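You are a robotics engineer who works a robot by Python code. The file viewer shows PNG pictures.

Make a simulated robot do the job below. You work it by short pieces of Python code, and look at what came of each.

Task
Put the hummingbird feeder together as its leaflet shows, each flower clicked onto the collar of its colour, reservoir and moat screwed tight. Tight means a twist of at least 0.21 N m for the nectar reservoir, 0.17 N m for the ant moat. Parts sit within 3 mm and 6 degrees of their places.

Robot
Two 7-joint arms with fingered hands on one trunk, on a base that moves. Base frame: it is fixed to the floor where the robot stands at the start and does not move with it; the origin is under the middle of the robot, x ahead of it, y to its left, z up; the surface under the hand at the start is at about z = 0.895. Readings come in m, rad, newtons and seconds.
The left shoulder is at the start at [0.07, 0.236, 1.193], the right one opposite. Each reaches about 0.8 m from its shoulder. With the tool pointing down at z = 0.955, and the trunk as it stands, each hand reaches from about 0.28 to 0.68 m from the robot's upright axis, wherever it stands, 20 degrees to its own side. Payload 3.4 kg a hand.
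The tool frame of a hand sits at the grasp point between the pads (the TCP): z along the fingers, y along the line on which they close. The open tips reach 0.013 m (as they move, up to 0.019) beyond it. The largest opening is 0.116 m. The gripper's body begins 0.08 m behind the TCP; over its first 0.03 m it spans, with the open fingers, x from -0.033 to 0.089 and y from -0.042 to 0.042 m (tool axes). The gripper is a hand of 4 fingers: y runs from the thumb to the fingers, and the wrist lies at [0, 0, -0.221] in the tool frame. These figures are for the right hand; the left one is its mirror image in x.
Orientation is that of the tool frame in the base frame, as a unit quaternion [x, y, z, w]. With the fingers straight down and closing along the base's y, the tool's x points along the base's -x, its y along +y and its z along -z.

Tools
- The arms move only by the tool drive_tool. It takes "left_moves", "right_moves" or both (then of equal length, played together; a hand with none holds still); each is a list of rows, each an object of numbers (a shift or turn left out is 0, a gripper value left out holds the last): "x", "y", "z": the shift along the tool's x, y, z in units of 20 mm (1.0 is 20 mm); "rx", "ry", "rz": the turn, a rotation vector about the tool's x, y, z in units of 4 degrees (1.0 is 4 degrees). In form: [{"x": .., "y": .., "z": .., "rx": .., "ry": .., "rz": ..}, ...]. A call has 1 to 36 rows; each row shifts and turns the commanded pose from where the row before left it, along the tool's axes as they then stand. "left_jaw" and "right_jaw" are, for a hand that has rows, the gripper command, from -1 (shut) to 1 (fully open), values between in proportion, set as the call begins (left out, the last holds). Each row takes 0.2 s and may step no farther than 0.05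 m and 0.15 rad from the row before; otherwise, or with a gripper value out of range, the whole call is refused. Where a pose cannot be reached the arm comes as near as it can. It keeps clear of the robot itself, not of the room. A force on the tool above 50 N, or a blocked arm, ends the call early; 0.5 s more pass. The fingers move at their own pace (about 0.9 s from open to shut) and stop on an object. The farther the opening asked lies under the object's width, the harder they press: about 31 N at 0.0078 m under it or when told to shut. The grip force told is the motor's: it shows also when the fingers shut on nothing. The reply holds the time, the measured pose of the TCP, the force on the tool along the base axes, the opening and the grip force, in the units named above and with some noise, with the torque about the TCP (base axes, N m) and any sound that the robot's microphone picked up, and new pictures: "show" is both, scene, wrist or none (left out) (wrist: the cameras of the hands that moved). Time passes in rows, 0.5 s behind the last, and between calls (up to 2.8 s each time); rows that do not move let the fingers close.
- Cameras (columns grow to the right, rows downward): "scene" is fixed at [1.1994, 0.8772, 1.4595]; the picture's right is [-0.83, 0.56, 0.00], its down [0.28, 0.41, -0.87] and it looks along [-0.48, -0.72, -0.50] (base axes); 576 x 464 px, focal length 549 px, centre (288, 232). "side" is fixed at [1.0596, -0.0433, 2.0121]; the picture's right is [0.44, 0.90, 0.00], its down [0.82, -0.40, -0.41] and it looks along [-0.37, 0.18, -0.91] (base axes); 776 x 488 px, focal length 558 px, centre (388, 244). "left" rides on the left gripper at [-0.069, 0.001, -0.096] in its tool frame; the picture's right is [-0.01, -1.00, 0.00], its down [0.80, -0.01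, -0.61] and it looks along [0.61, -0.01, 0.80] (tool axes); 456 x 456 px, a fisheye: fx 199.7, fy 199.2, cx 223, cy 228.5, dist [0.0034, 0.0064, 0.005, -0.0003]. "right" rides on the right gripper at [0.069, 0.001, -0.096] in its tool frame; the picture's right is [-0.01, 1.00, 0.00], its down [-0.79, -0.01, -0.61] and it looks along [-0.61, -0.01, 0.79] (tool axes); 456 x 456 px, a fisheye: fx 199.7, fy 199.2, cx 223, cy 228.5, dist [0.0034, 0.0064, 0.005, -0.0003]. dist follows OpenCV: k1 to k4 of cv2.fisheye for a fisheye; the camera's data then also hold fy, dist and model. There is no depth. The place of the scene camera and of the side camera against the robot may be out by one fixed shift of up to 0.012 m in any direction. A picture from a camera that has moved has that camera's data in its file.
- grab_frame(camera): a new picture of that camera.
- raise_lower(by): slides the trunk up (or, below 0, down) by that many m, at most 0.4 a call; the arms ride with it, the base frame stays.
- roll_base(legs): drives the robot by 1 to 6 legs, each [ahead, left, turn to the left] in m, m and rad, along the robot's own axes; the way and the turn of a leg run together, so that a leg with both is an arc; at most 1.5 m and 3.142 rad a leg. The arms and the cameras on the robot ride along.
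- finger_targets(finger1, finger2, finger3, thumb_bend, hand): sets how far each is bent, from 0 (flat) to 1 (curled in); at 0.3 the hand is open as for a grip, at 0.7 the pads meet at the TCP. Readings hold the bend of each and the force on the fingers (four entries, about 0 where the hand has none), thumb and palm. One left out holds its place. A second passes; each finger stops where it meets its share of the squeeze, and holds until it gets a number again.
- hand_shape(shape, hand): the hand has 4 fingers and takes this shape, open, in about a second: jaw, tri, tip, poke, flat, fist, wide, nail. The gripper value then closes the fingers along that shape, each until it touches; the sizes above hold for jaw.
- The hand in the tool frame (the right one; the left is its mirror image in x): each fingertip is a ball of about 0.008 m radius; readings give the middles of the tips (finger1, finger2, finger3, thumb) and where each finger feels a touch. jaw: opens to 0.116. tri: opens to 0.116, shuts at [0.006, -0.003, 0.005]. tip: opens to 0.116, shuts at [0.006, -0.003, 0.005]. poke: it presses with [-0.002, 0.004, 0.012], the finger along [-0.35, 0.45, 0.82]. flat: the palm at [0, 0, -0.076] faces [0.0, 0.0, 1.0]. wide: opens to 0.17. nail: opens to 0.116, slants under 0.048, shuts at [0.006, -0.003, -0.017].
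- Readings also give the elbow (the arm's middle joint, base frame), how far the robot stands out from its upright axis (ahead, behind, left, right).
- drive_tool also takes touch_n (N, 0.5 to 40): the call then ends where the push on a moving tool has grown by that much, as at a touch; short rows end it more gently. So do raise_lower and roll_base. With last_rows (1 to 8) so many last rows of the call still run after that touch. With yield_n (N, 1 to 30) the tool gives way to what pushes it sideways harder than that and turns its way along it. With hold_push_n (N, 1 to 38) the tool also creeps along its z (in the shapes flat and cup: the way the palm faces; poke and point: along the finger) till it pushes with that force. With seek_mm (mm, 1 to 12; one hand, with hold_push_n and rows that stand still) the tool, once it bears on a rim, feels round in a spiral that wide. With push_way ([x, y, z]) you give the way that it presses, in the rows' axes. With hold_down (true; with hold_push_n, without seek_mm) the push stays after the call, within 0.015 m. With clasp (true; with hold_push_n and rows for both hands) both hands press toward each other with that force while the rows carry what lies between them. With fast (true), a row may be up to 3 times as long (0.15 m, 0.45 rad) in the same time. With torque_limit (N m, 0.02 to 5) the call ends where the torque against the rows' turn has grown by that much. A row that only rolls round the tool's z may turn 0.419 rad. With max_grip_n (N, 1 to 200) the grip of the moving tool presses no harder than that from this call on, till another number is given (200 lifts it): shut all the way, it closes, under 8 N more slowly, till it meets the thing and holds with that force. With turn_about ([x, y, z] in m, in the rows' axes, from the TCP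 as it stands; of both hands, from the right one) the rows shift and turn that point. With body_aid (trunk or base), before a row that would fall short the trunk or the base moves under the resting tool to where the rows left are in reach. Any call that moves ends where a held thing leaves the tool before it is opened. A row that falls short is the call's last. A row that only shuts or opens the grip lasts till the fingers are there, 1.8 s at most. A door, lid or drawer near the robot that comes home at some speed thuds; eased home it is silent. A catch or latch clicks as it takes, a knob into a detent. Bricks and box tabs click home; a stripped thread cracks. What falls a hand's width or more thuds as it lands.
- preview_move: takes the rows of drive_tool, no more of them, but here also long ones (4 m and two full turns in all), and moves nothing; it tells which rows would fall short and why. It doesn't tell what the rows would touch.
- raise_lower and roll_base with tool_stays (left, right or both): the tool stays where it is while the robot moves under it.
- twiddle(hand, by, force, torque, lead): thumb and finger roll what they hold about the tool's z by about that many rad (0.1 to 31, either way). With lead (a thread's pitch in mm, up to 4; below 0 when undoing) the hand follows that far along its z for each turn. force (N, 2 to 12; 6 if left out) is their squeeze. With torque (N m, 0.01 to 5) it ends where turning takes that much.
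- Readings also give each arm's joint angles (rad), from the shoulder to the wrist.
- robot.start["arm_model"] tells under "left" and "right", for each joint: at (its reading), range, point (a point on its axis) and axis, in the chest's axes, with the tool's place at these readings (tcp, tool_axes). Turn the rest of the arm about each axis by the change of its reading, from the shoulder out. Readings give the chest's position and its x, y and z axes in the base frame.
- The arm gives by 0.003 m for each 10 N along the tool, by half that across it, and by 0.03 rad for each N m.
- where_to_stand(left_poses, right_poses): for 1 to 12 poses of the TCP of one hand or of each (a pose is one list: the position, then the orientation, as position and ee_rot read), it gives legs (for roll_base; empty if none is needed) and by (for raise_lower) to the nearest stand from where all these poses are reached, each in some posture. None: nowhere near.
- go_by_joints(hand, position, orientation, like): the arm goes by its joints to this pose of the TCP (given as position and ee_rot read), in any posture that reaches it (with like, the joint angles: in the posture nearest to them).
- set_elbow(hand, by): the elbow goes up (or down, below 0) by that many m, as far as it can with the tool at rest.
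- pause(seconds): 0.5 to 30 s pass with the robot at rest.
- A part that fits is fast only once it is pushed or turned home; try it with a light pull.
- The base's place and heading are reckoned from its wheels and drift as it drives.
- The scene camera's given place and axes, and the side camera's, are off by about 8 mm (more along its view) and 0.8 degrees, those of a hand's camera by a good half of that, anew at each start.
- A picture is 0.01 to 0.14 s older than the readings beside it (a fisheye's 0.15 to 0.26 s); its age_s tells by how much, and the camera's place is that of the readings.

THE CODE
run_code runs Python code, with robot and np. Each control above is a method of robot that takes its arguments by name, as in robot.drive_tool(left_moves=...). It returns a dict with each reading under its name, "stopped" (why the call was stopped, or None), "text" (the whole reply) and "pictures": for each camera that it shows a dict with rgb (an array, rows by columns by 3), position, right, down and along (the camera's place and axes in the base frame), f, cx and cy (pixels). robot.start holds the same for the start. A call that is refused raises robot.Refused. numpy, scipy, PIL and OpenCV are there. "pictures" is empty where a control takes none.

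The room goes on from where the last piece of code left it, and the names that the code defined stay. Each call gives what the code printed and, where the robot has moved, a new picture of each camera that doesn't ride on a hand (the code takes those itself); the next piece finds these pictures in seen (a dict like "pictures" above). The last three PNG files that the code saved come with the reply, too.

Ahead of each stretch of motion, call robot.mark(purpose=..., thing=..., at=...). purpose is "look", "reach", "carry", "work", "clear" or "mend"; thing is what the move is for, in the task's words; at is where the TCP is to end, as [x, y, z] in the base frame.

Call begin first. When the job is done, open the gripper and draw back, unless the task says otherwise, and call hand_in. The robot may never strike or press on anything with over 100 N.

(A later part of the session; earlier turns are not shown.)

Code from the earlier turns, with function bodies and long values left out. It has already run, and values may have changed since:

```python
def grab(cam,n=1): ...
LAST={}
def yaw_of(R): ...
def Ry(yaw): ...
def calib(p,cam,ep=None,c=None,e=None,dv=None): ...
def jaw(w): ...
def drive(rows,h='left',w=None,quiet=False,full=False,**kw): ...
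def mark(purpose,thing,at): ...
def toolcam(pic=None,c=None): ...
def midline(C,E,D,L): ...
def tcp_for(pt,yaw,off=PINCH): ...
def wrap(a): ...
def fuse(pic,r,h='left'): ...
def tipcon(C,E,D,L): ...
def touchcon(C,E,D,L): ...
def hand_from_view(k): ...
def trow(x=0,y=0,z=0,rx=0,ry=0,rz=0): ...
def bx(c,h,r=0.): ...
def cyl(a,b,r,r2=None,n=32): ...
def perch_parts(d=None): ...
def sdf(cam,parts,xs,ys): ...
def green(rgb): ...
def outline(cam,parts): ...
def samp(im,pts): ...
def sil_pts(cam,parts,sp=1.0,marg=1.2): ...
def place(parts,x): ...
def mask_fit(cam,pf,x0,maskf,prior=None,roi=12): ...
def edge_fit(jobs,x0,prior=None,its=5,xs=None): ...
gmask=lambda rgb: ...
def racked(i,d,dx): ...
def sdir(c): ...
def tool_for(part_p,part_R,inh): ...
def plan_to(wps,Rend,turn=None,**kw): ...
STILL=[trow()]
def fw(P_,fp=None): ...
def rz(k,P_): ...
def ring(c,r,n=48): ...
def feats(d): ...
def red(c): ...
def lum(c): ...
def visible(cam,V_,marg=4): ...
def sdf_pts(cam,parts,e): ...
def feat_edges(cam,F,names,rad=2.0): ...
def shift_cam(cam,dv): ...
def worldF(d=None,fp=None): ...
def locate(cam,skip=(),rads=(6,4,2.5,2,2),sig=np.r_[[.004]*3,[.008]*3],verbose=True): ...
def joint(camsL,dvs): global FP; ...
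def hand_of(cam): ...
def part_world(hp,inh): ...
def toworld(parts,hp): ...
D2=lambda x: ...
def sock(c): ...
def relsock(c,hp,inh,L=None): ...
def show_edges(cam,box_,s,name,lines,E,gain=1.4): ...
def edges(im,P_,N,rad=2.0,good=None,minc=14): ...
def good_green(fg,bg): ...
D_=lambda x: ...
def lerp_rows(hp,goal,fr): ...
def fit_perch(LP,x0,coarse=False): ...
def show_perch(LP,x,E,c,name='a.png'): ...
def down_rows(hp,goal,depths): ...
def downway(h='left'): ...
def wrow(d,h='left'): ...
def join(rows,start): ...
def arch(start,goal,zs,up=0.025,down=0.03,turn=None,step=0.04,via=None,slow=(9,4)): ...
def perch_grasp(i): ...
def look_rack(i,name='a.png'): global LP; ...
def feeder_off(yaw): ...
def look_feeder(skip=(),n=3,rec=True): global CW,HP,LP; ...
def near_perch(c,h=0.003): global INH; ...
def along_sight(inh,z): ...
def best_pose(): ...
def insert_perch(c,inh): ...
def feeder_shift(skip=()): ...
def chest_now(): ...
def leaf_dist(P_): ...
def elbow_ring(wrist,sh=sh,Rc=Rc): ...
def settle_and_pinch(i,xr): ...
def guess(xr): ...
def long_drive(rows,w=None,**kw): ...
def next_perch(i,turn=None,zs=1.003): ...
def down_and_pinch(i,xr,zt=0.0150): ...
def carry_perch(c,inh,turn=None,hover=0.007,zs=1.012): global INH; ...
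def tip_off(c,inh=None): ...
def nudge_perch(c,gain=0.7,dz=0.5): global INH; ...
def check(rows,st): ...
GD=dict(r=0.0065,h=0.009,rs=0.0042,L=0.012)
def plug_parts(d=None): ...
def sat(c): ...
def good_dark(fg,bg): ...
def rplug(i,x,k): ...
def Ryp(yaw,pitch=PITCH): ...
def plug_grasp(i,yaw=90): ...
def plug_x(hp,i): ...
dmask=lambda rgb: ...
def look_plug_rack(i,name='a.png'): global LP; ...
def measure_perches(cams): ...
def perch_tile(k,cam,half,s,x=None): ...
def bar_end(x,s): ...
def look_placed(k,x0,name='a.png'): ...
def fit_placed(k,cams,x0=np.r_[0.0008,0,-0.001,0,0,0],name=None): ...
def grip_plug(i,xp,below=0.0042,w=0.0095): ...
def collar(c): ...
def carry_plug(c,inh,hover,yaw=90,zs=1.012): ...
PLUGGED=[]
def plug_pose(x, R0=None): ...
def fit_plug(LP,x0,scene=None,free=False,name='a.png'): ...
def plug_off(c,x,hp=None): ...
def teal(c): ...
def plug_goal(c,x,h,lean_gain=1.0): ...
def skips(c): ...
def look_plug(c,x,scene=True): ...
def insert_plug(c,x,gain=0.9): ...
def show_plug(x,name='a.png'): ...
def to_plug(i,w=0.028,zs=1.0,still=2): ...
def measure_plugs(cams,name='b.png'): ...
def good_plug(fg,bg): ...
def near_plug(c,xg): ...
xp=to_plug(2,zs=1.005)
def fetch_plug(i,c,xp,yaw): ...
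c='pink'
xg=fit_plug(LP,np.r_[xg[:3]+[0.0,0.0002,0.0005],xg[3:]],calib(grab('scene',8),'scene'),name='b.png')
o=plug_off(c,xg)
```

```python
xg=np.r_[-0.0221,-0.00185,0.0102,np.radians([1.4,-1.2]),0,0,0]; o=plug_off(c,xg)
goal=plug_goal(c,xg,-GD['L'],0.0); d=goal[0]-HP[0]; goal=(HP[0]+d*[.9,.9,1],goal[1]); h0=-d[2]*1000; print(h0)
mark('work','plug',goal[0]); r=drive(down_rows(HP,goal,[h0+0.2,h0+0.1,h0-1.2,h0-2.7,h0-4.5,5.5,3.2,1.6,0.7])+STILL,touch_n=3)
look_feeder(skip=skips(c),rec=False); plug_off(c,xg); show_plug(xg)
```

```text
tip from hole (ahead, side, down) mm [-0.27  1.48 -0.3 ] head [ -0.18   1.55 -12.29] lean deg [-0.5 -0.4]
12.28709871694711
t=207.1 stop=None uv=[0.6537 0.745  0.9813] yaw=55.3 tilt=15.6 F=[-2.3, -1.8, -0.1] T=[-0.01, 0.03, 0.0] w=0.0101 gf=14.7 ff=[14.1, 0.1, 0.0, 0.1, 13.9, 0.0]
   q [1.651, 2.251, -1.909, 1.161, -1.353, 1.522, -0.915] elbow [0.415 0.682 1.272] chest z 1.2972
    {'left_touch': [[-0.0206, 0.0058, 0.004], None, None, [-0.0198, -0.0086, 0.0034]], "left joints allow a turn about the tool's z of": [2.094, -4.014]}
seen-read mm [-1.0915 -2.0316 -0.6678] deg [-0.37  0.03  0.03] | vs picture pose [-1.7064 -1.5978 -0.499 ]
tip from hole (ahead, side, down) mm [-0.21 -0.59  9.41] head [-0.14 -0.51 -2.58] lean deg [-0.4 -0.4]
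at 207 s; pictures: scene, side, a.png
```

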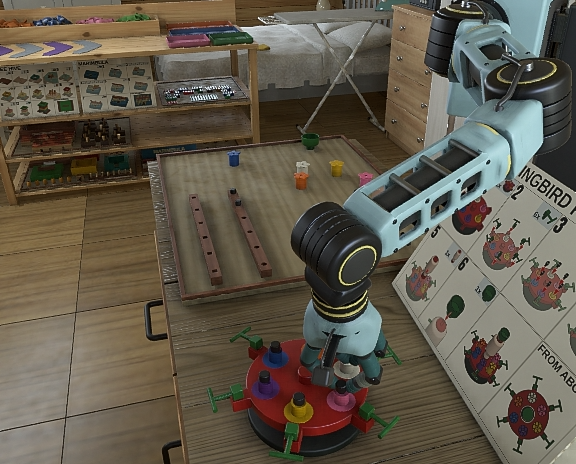

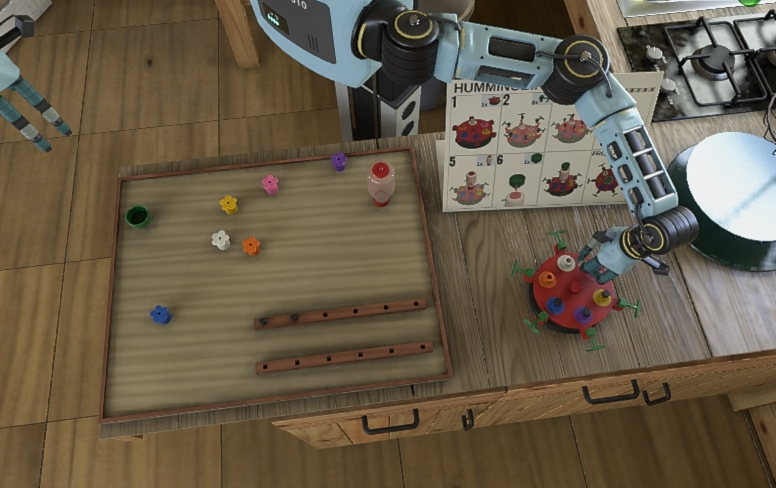

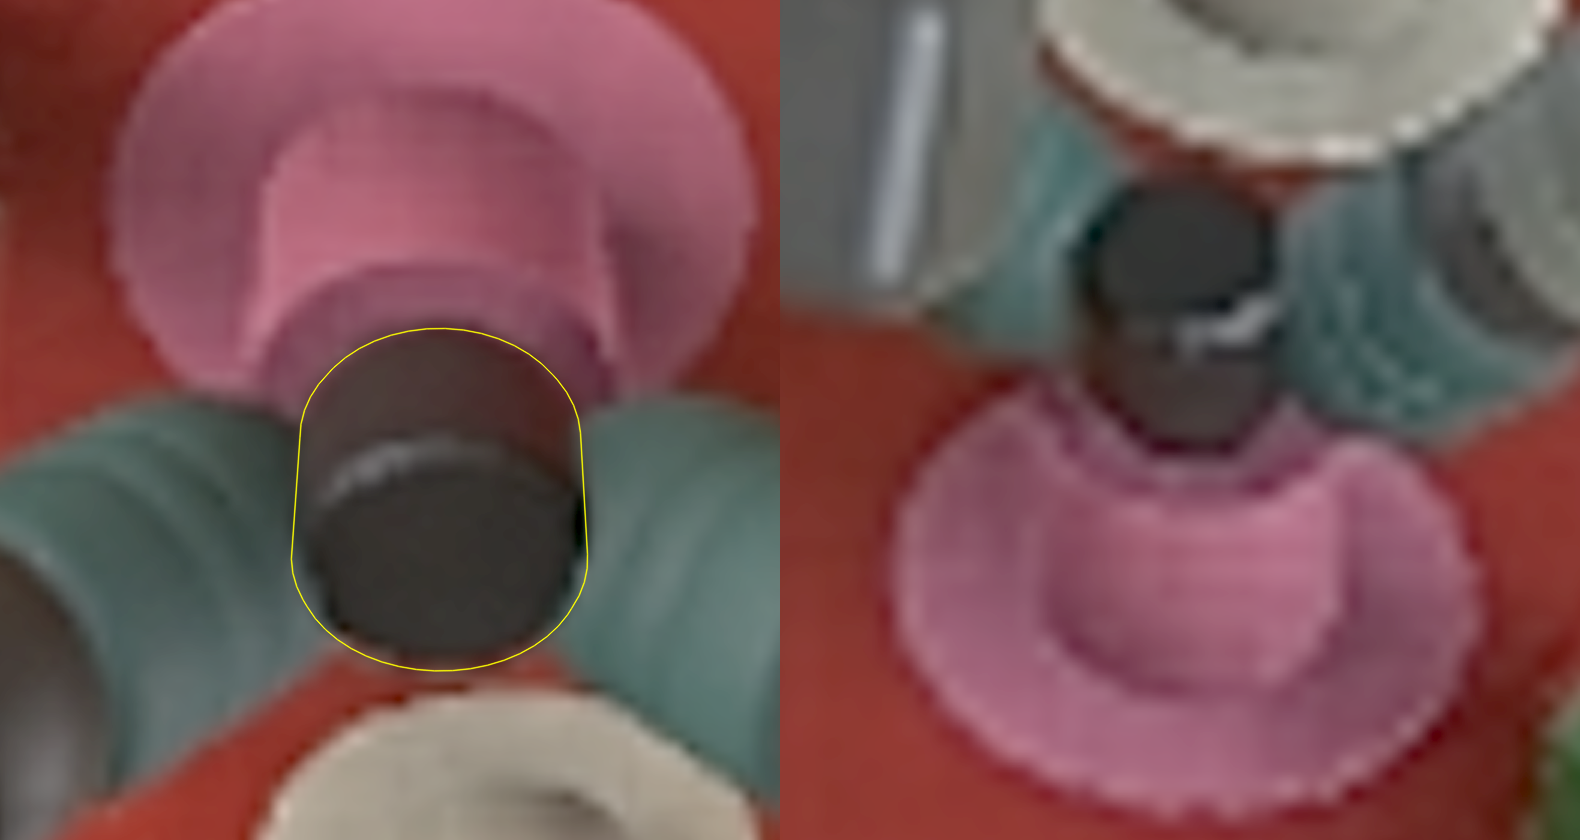

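```python
r=drive([wrow([-0.3,-0.25,-1.2]),wrow([0,0,-0.9])])
assert r['stopped'] is None and np.linalg.norm(r['left_contact_force'])<6
PLUGGED.append(c)
xp=to_plug(1,zs=1.005)
measure_plugs([calib(grab('scene',6),'scene'),calib(grab('side',6),'side')])
```

```text
t=208.1 stop=None uv=[0.6528 0.7448 0.9768] yaw=55.3 tilt=15.4 F=[-1.3, -0.8, -0.2] T=[-0.01, 0.01, -0.01] w=0.0101 gf=14.9 ff=[13.8, 0.1, 0.1, 0.1, 14.2, 0.0]
   q [1.653, 2.255, -1.916, 1.164, -1.353, 1.515, -0.913] elbow [0.416 0.686 1.275] chest z 1.2972
    {'left_touch': [[-0.021, 0.0055, 0.0045], None, None, [-0.0202, -0.0075, 0.0031]], "left joints allow a turn about the tool's z of": [2.094, -4.014]}
28 rows
t=214.5 stop=None uv=[0.6765 0.1276 0.9562] yaw=90.2 tilt=14.9 F=[-0.1, -0.3, 0.4] T=[0.02, 0.01, 0.0] w=0.0284 gf=0.0 ff=[0.0, 0.1, 0.0, 0.1, 0.0, 0.1]
   q [1.529, 1.093, -1.909, 1.747, -1.637, 0.944, 1.478] elbow [0.623 0.467 1.28 ] chest z 1.2977
    {'left_mean force': [-0.08, 0.14, 0.01], 'right_mean force': [0.24, 0.1, 0.21], "left joints allow a turn about the tool's z of": [4.363, -1.396]}
expected [-25.3  -2.6  27.2] seen [-24.71  -0.99  27.54] 0.054 57
blue head underside (mm, down +) [ 0.47 -0.02  0.07] [38, 26]
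purple head underside (mm, down +) [-0.56  0.05  0.39] [41, 26]
yellow head underside (mm, down +) [0.49 0.33 0.63] [40, 26]
pink head underside (mm, down +) [-0.37  0.64  0.34] [43, 26]
at 215 s; pictures: scene, side, a.png, b.png
```

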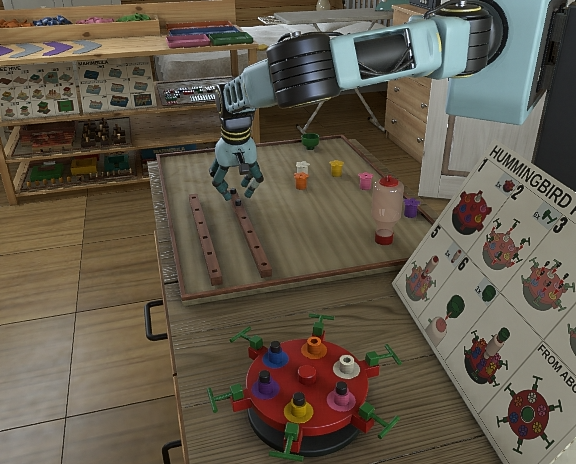

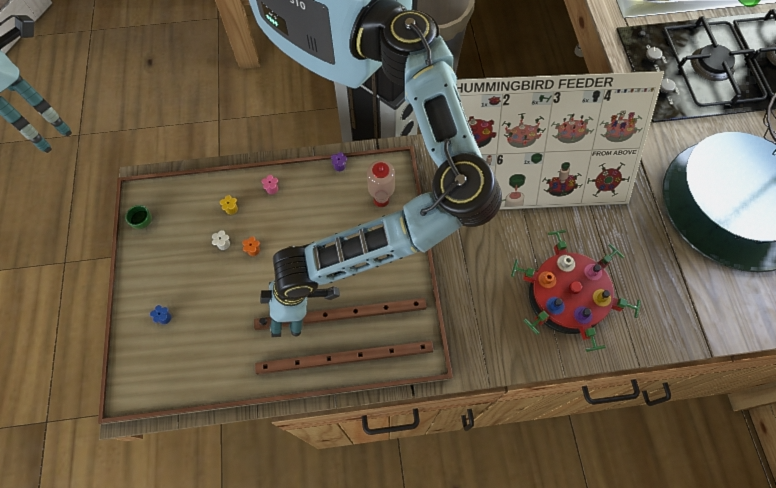

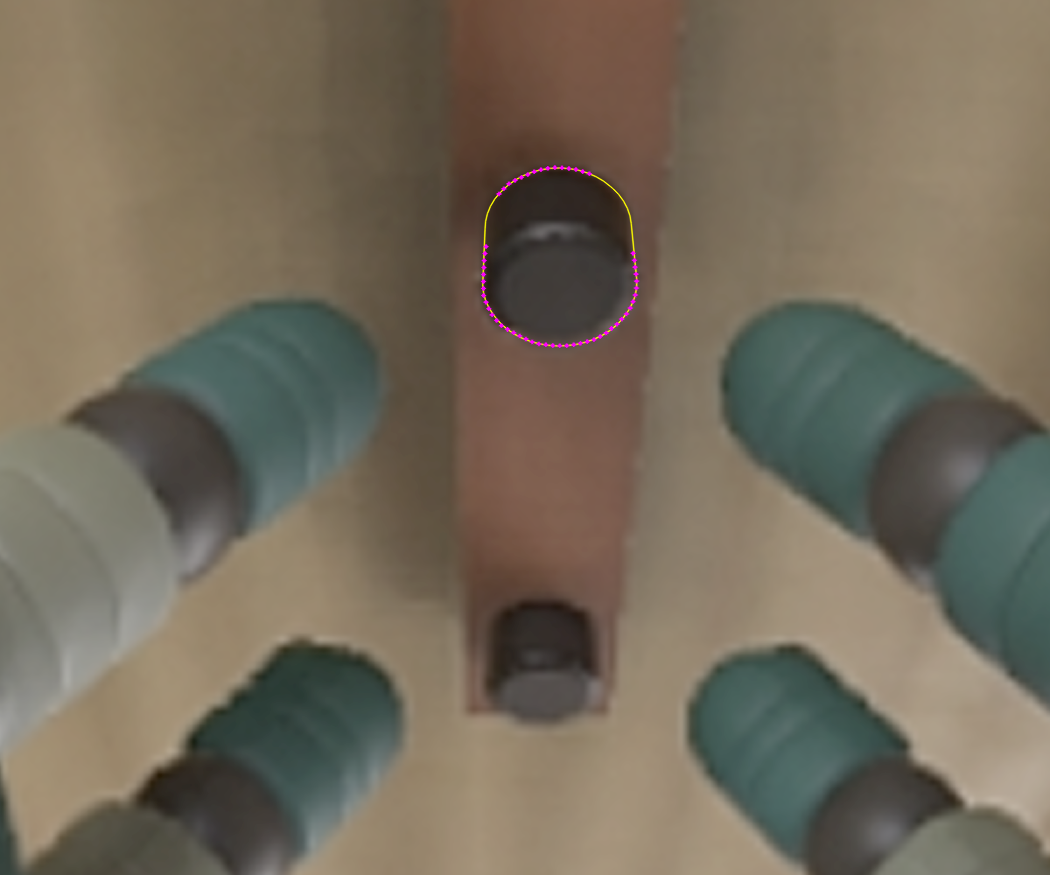

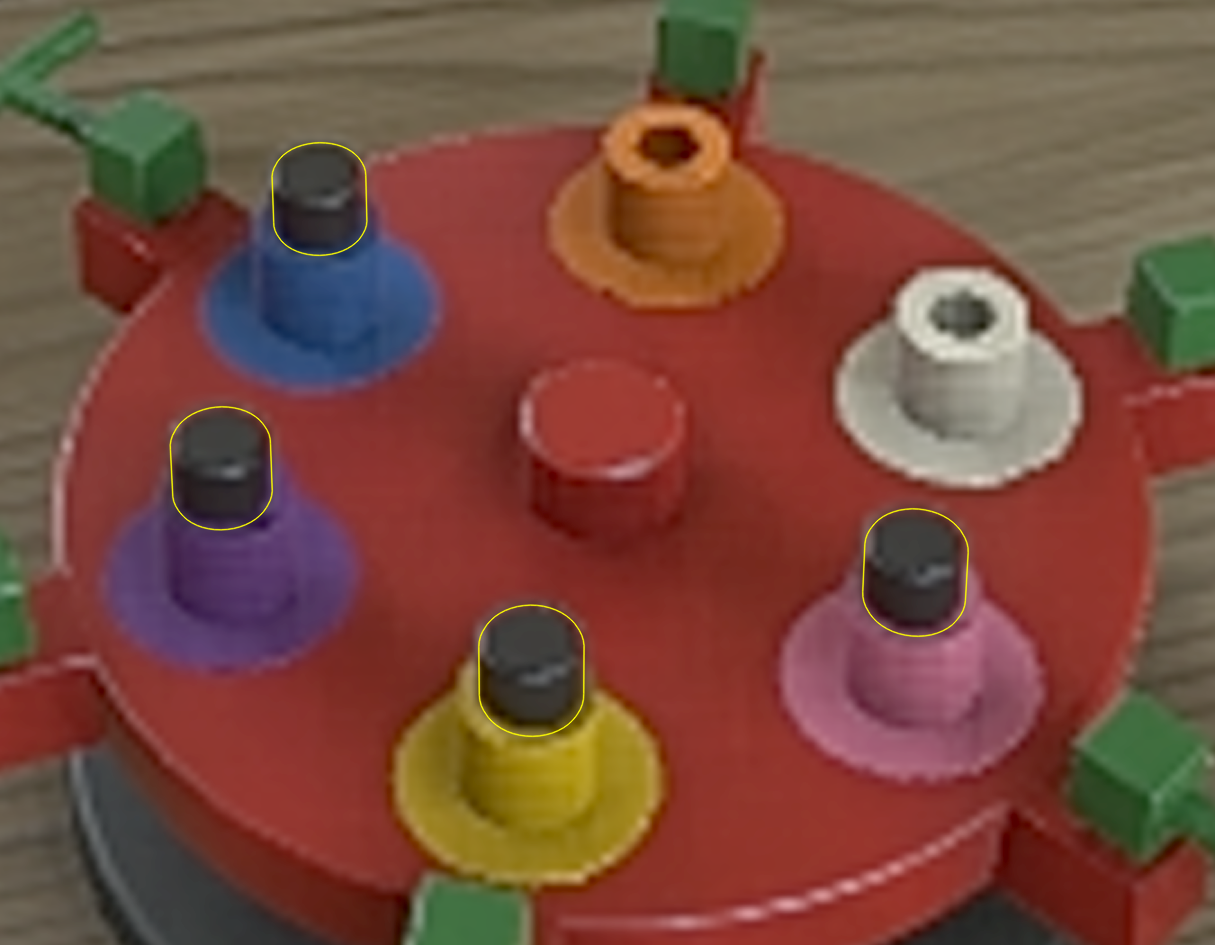

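```python
def fetch_plug(i,c,xp,yaw):
    xp=grip_plug(i,xp,w=0.0072)
    assert 2.5<LAST['left_finger forces'][0]<16 and 2.5<LAST['left_finger forces'][4]<16
    carry_plug(c,xp,0.021,yaw=yaw)
    look_feeder(skip=skips(c)); xg=fit_plug(LP,np.r_[xp[:3]-[0.0008,0,0.0005],0,0],calib(grab('scene',8),'scene')); plug_off(c,xg)
    return xg
def near_plug(c,xg,g=0.7):
    goal=plug_goal(c,xg,0.003,0.5); tip=plug_off(c,xg)[0]
    goal=(goal[0]+(1-g)*Ry(yaw_of(HP[1])).apply([tip[0]/1000,tip[1]/1000,0]),goal[1])
    drive(lerp_rows(HP,goal,[(.7,.45),(1,.85),(1,1)])+STILL*2); look_feeder(skip=skips(c)); o=plug_off(c,xg); show_plug(xg,'b.png'); return o
c='white'; xg=fetch_plug(1,c,xp,50)
```

```text
t=215.5 stop=None uv=[0.6804 0.1301 0.9391] yaw=90.2 tilt=14.9 F=[-0.2, 0.4, -0.9] T=[0.01, 0.0, -0.01] w=0.0284 gf=0.1 ff=[0.0, 0.1, 0.0, 0.1, 0.0, 0.0]
   q [1.494, 1.075, -1.915, 1.712, -1.646, 0.908, 1.466] elbow [0.621 0.463 1.277] chest z 1.2977
    {"left joints allow a turn about the tool's z of": [4.363, -1.571]}
t=217.4 stop=None uv=[0.6805 0.1302 0.9392] yaw=90.2 tilt=14.9 F=[-1.2, 0.4, 0.0] T=[-0.03, 0.01, 0.02] w=0.0114 gf=7.9 ff=[8.6, 0.0, 0.1, 0.0, 7.6, 0.1]
   q [1.494, 1.075, -1.915, 1.712, -1.644, 0.908, 1.466] elbow [0.621 0.463 1.277] chest z 1.2977
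    {'left_mean force': [-0.6, 0.23, 0.2], 'left_touch': [[-0.0179, 0.0084, 0.0058], None, None, [-0.0176, -0.0065, 0.0044]], 'right_mean force': [0.03, 0.1, -0.22], "left joints allow a turn about the tool's z of": [4.363, -1.571]}
[[-0.019, 0.013, 0.0037], [0.0192, 0.0053, 0.0004], [0.0189, -0.0057, 0.0017], [-0.0194, -0.0123, 0.0038]] [0.67, 0.72, 0.72, 0.66]
expected [-19.5   1.5  11.7] seen [-19.86   0.42   9.29] 0.114 35
25 rows
t=222.7 stop=None uv=[0.6307 0.6944 0.9954] yaw=50.0 tilt=15.0 F=[0.6, 0.4, 0.4] T=[0.02, 0.0, -0.01] w=0.0104 gf=5.2 ff=[4.9, 0.0, 0.0, 0.0, 5.0, 0.0]
   q [1.621, 2.414, -1.826, 1.522, -1.412, 1.529, -0.792] elbow [0.372 0.691 1.277] chest z 1.2959
    {'left_mean force': [-0.58, 0.16, -0.13], 'left_touch': [[-0.0181, 0.0074, 0.0046], None, None, [-0.0172, -0.0062, 0.0041]], 'right_mean force': [-0.4, 0.09, -0.09], "left joints allow a turn about the tool's z of": [2.094, -3.84]}
seen-read mm [-0.1308 -1.061  -0.9589] deg [-0.33  0.15  0.06] | vs picture pose [-0.3744 -1.4414 -1.5985]
plug [-18.72  -0.18  10.91] [-4.5 -1.3] [-0.08 -0.1   0.11] med 0.097 [45, 30] sd [0.33 0.06 0.6 ] [0.4 0.9]
tip from hole (ahead, side, down) mm [ 0.44 -1.77 -5.64] head [  0.64  -2.67 -17.59] lean deg [-0.9  4.3]
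at 223 s; pictures: scene, side, a.png
```

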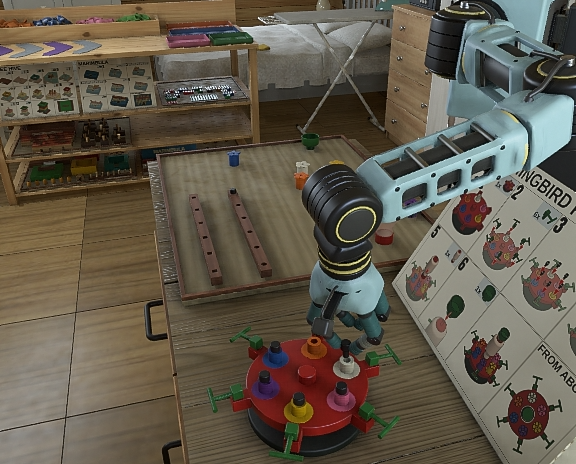

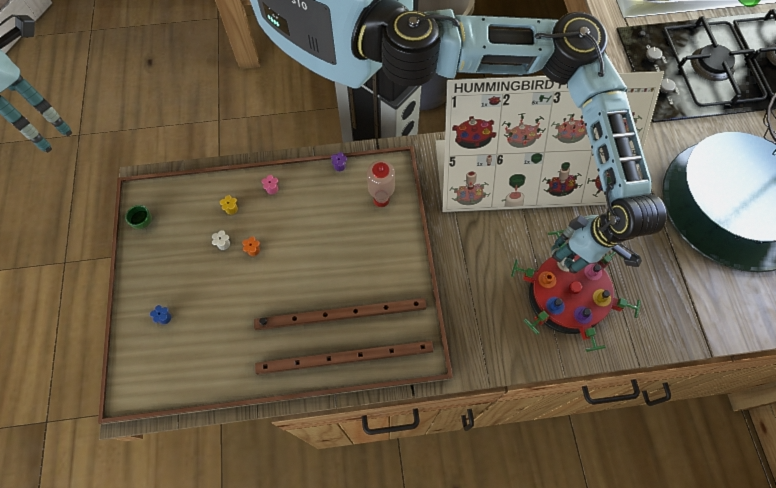

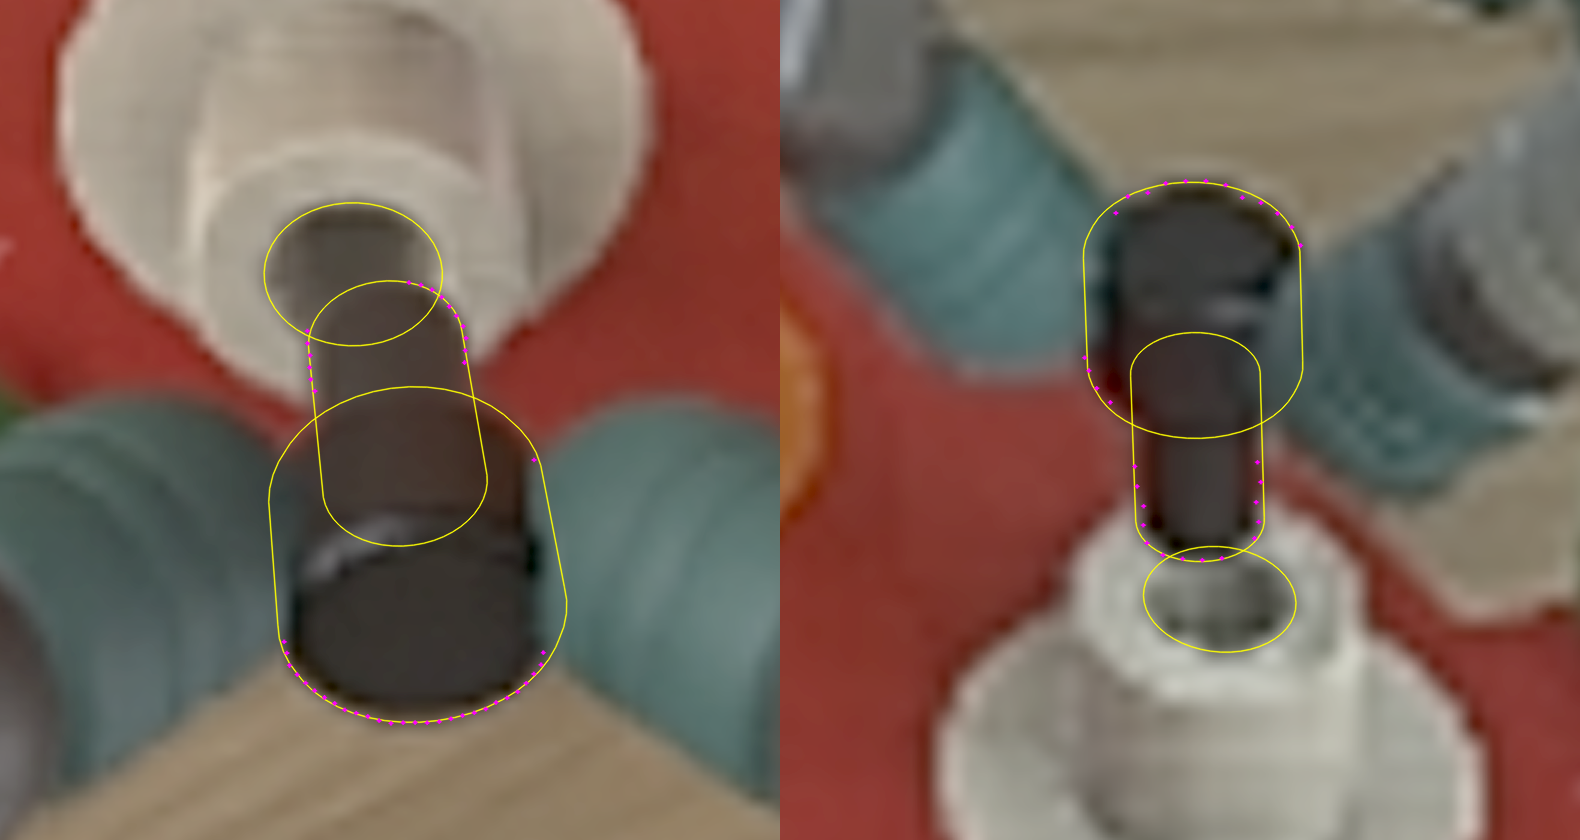

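```python
def near_plug(c,xg,g=0.7,lg=0.7):
    goal=plug_goal(c,xg,0.003,lg); tip=plug_off(c,xg)[0]
    goal=(goal[0]+(1-g)*Ry(yaw_of(HP[1])).apply([tip[0]/1000,tip[1]/1000,0]),goal[1])
    drive(lerp_rows(HP,goal,[(.6,.35),(1,.8),(1,1)])+STILL*2); look_feeder(skip=skips(c)); o=plug_off(c,xg); show_plug(xg,'b.png'); return o
o=near_plug(c,xg)
if np.hypot(*o[0][:2])<1.3 and o[0][2]<-1.2:
    r=insert_plug(c,xg); show_plug(xg)
```

```text
tip from hole (ahead, side, down) mm [ 0.44 -1.77 -5.64] head [  0.64  -2.67 -17.59] lean deg [-0.9  4.3]
t=224.0 stop=None uv=[0.6296 0.6967 0.9921] yaw=49.1 tilt=16.1 F=[-0.7, -0.3, -0.6] T=[-0.02, -0.01, -0.02] w=0.0104 gf=5.9 ff=[5.1, 0.1, 0.1, 0.1, 5.1, 0.0]
   q [1.646, 2.436, -1.834, 1.499, -1.384, 1.518, -0.846] elbow [0.368 0.689 1.273] chest z 1.2959
    {'left_mean force': [0.02, -0.15, 0.02], 'left_touch': [[-0.0189, 0.0068, 0.0056], None, None, [-0.0175, -0.0073, 0.0036]], 'right_mean force': [0.03, -0.06, 0.18], "left joints allow a turn about the tool's z of": [2.094, -5.061]}
seen-read mm [-0.5379 -1.4615 -0.1171] deg [-0.4   0.13  0.02] | vs picture pose [-1.0919 -1.5185 -0.4157]
tip from hole (ahead, side, down) mm [ 0.41 -1.42 -2.6 ] head [  0.41  -1.67 -14.58] lean deg [0.  1.2]
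at 224 s; pictures: scene, side, b.png
```

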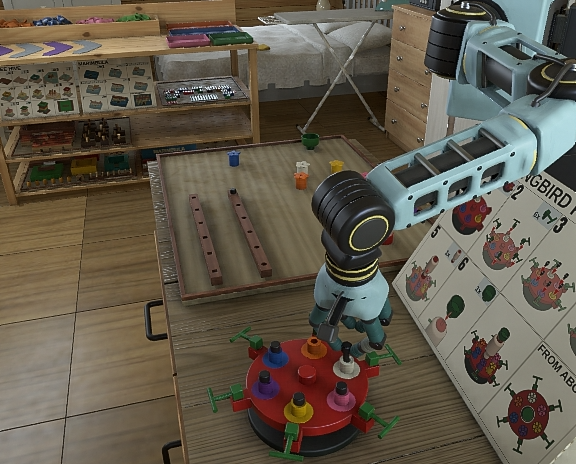

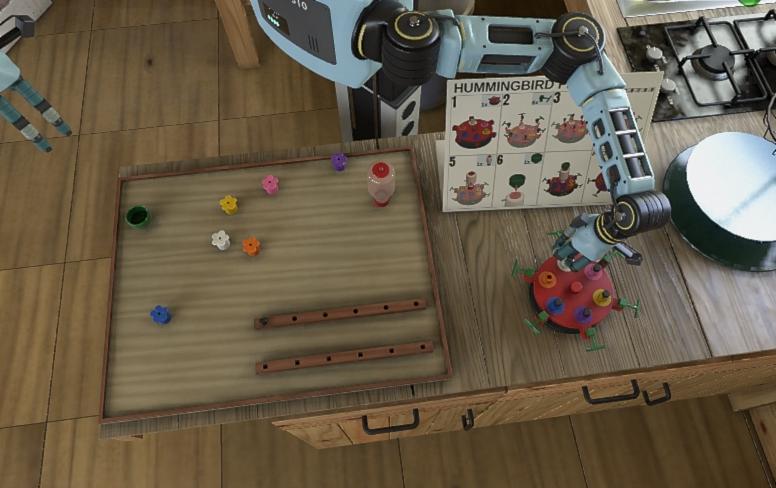

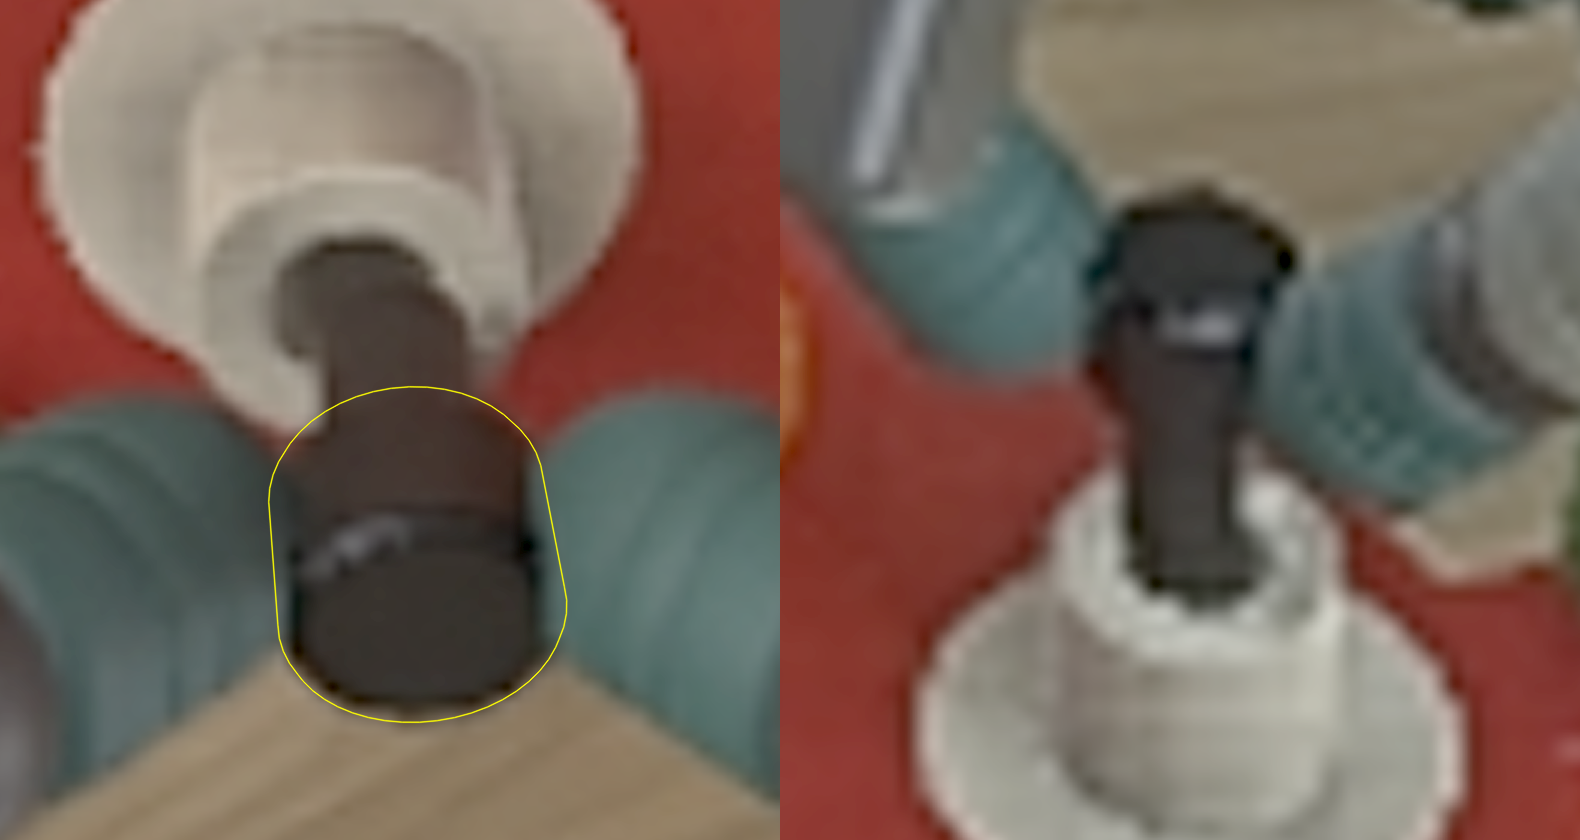

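```python
xg[1]-=0.0004; xg[3]+=np.radians(0.8)
goal=plug_goal(c,xg,0.0013,0.0); drive(lerp_rows(HP,goal,[(.8,.4),(1,1)])+STILL*2); look_feeder(skip=skips(c)); o=plug_off(c,xg); show_plug(xg,'b.png')
if np.hypot(*o[0][:2])<1.0 and o[0][2]<-0.3:
    r=insert_plug(c,xg); show_plug(xg)
```

```text
t=224.9 stop=None uv=[0.6286 0.6993 0.9918] yaw=49.1 tilt=16.1 F=[0.1, 0.7, 0.5] T=[0.01, 0.02, 0.02] w=0.0104 gf=5.9 ff=[5.2, 0.0, 0.0, 0.0, 5.2, 0.0]
   q [1.646, 2.442, -1.84, 1.501, -1.384, 1.515, -0.852] elbow [0.364 0.688 1.275] chest z 1.2959
    {'left_mean force': [-0.24, -0.01, 0.24], 'left_touch': [[-0.0172, 0.0065, 0.0048], None, None, [-0.0179, -0.0075, 0.0043]], 'right_mean force': [-0.42, 0.03, 0.34], "left joints allow a turn about the tool's z of": [2.094, -5.061]}
seen-read mm [-0.7756 -2.6308 -0.4122] deg [-0.43  0.25  0.  ] | vs picture pose [-0.6052 -2.5707 -0.0852]
tip from hole (ahead, side, down) mm [ 0.75  0.4  -1.38] head [  0.74   0.32 -13.37] lean deg [0.1 0.4]
t=227.1 stop=None uv=[0.6279 0.6986 0.98  ] yaw=49.1 tilt=16.1 F=[-0.2, -0.5, -0.5] T=[-0.01, -0.02, -0.01] w=0.0105 gf=5.9 ff=[5.2, 0.0, 0.0, 0.0, 5.1, 0.0]
   q [1.66, 2.429, -1.876, 1.482, -1.389, 1.487, -0.86] elbow [0.365 0.689 1.271] chest z 1.2959
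    {'left_touch': [[-0.0172, 0.0075, 0.0049], None, None, [-0.0177, -0.0071, 0.0047]], "left joints allow a turn about the tool's z of": [2.094, -4.887]}
seen-read mm [-0.3582 -2.4999 -0.2021] deg [-0.48  0.28  0.04] | vs picture pose [-1.5277 -2.8544  0.23  ]
tip from hole (ahead, side, down) mm [ 0.2  -0.47 10.33] head [ 0.18 -0.55 -1.66] lean deg [0.1 0.4]
at 227 s; pictures: scene, side, b.png, a.png
```

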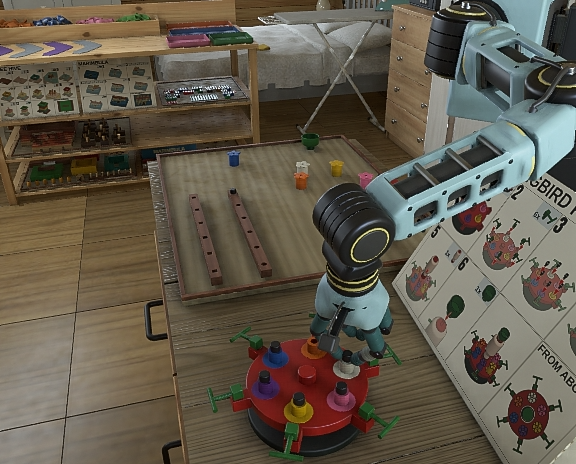

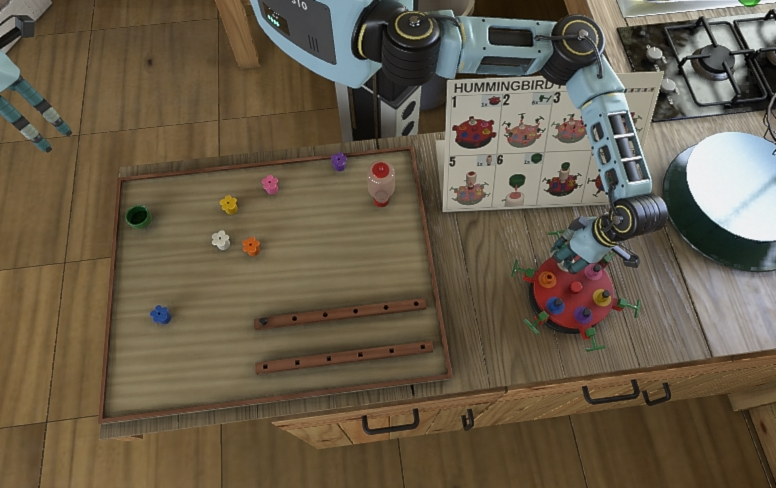

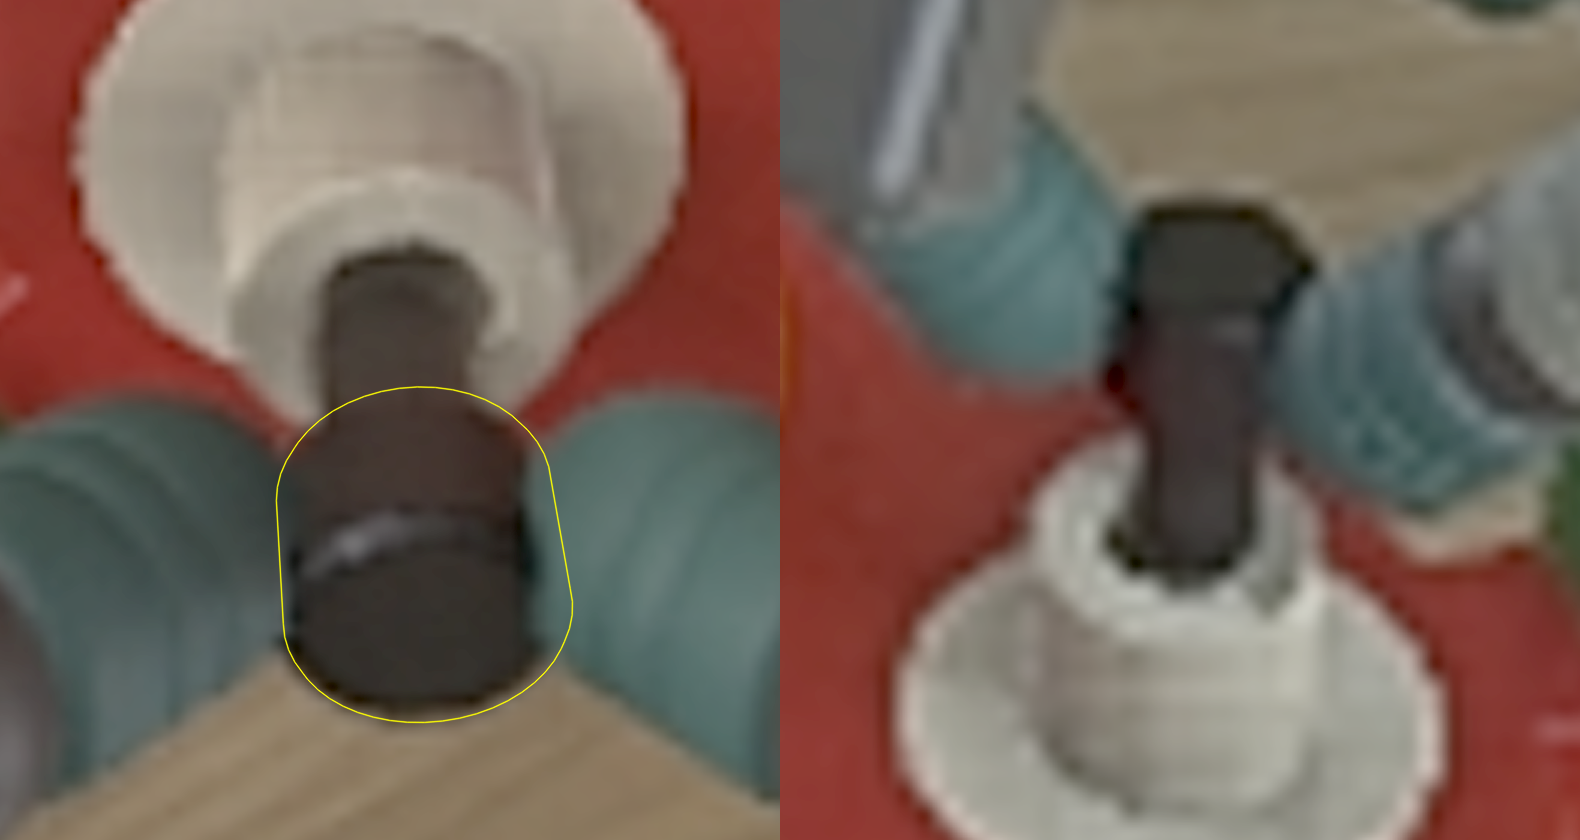

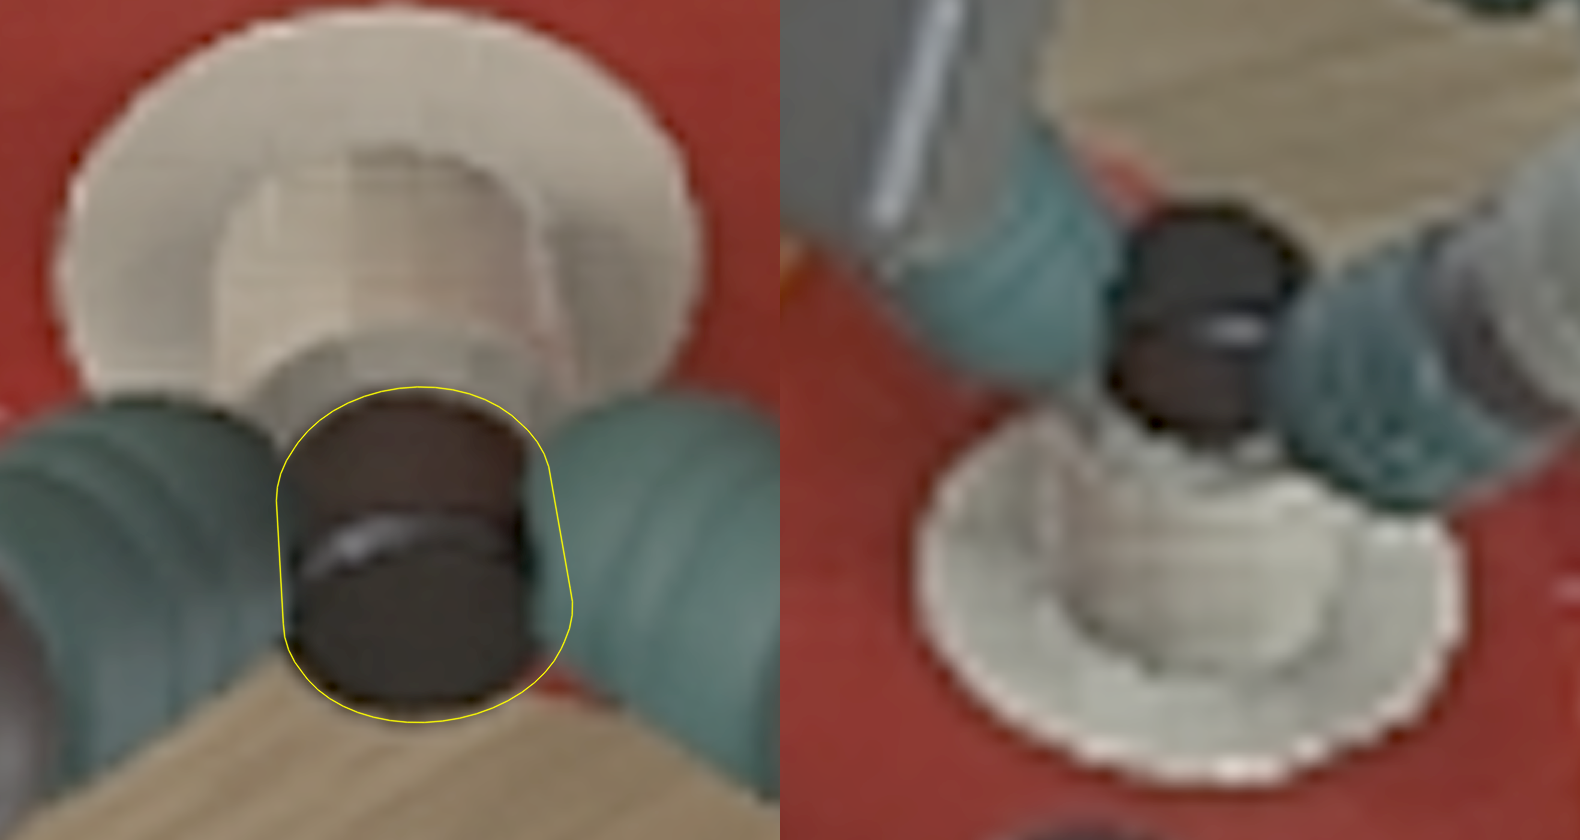

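```python
r=drive([wrow([0,0,-0.9]),wrow([0,0,-0.5])])
assert r['stopped'] is None and np.linalg.norm(r['left_contact_force'])<6
PLUGGED.append(c)
xp=to_plug(0,zs=1.005)
measure_plugs([calib(grab('scene',6),'scene'),calib(grab('side',6),'side')])
```

```text
t=227.7 stop=None uv=[0.6283 0.6984 0.9786] yaw=49.1 tilt=16.1 F=[0.0, -1.2, 2.4] T=[-0.01, 0.01, 0.03] w=0.0105 gf=5.9 ff=[5.4, 0.0, 0.0, 0.1, 5.7, 0.0]
   q [1.662, 2.428, -1.88, 1.478, -1.389, 1.485, -0.862] elbow [0.369 0.687 1.269] chest z 1.2959
    {'left_touch': [[-0.0171, 0.0067, 0.0053], None, None, [-0.0184, -0.0067, 0.0036]], "left joints allow a turn about the tool's z of": [2.094, -4.887]}
28 rows
t=234.1 stop=None uv=[0.6757 0.0669 0.9516] yaw=89.5 tilt=14.9 F=[-0.2, -0.2, -1.3] T=[0.02, -0.04, -0.03] w=0.029 gf=0.1 ff=[0.1, 0.0, 0.1, 0.0, 0.1, 0.0]
   q [1.552, 0.869, -1.937, 1.559, -1.564, 0.932, 1.491] elbow [0.626 0.404 1.282] chest z 1.2966
    {'left_mean force': [0.28, -0.13, -0.02], 'right_mean force': [-0.02, 0.4, 0.17], "left joints allow a turn about the tool's z of": [4.363, -1.396]}
expected [-24.6  -2.6  23.9] seen [-22.89  -1.89  26.02] 0.056 57
blue head underside (mm, down +) [ 0.47 -0.18  0.19] [38, 26]
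purple head underside (mm, down +) [-0.33  0.05  0.44] [41, 26]
yellow head underside (mm, down +) [0.46 0.34 0.6 ] [40, 26]
pink head underside (mm, down +) [-0.34  0.54  0.34] [43, 26]
white head underside (mm, down +) [ 0.89 -0.94  0.84] [39, 25]
at 234 s; pictures: scene, side, a.png, b.png
```

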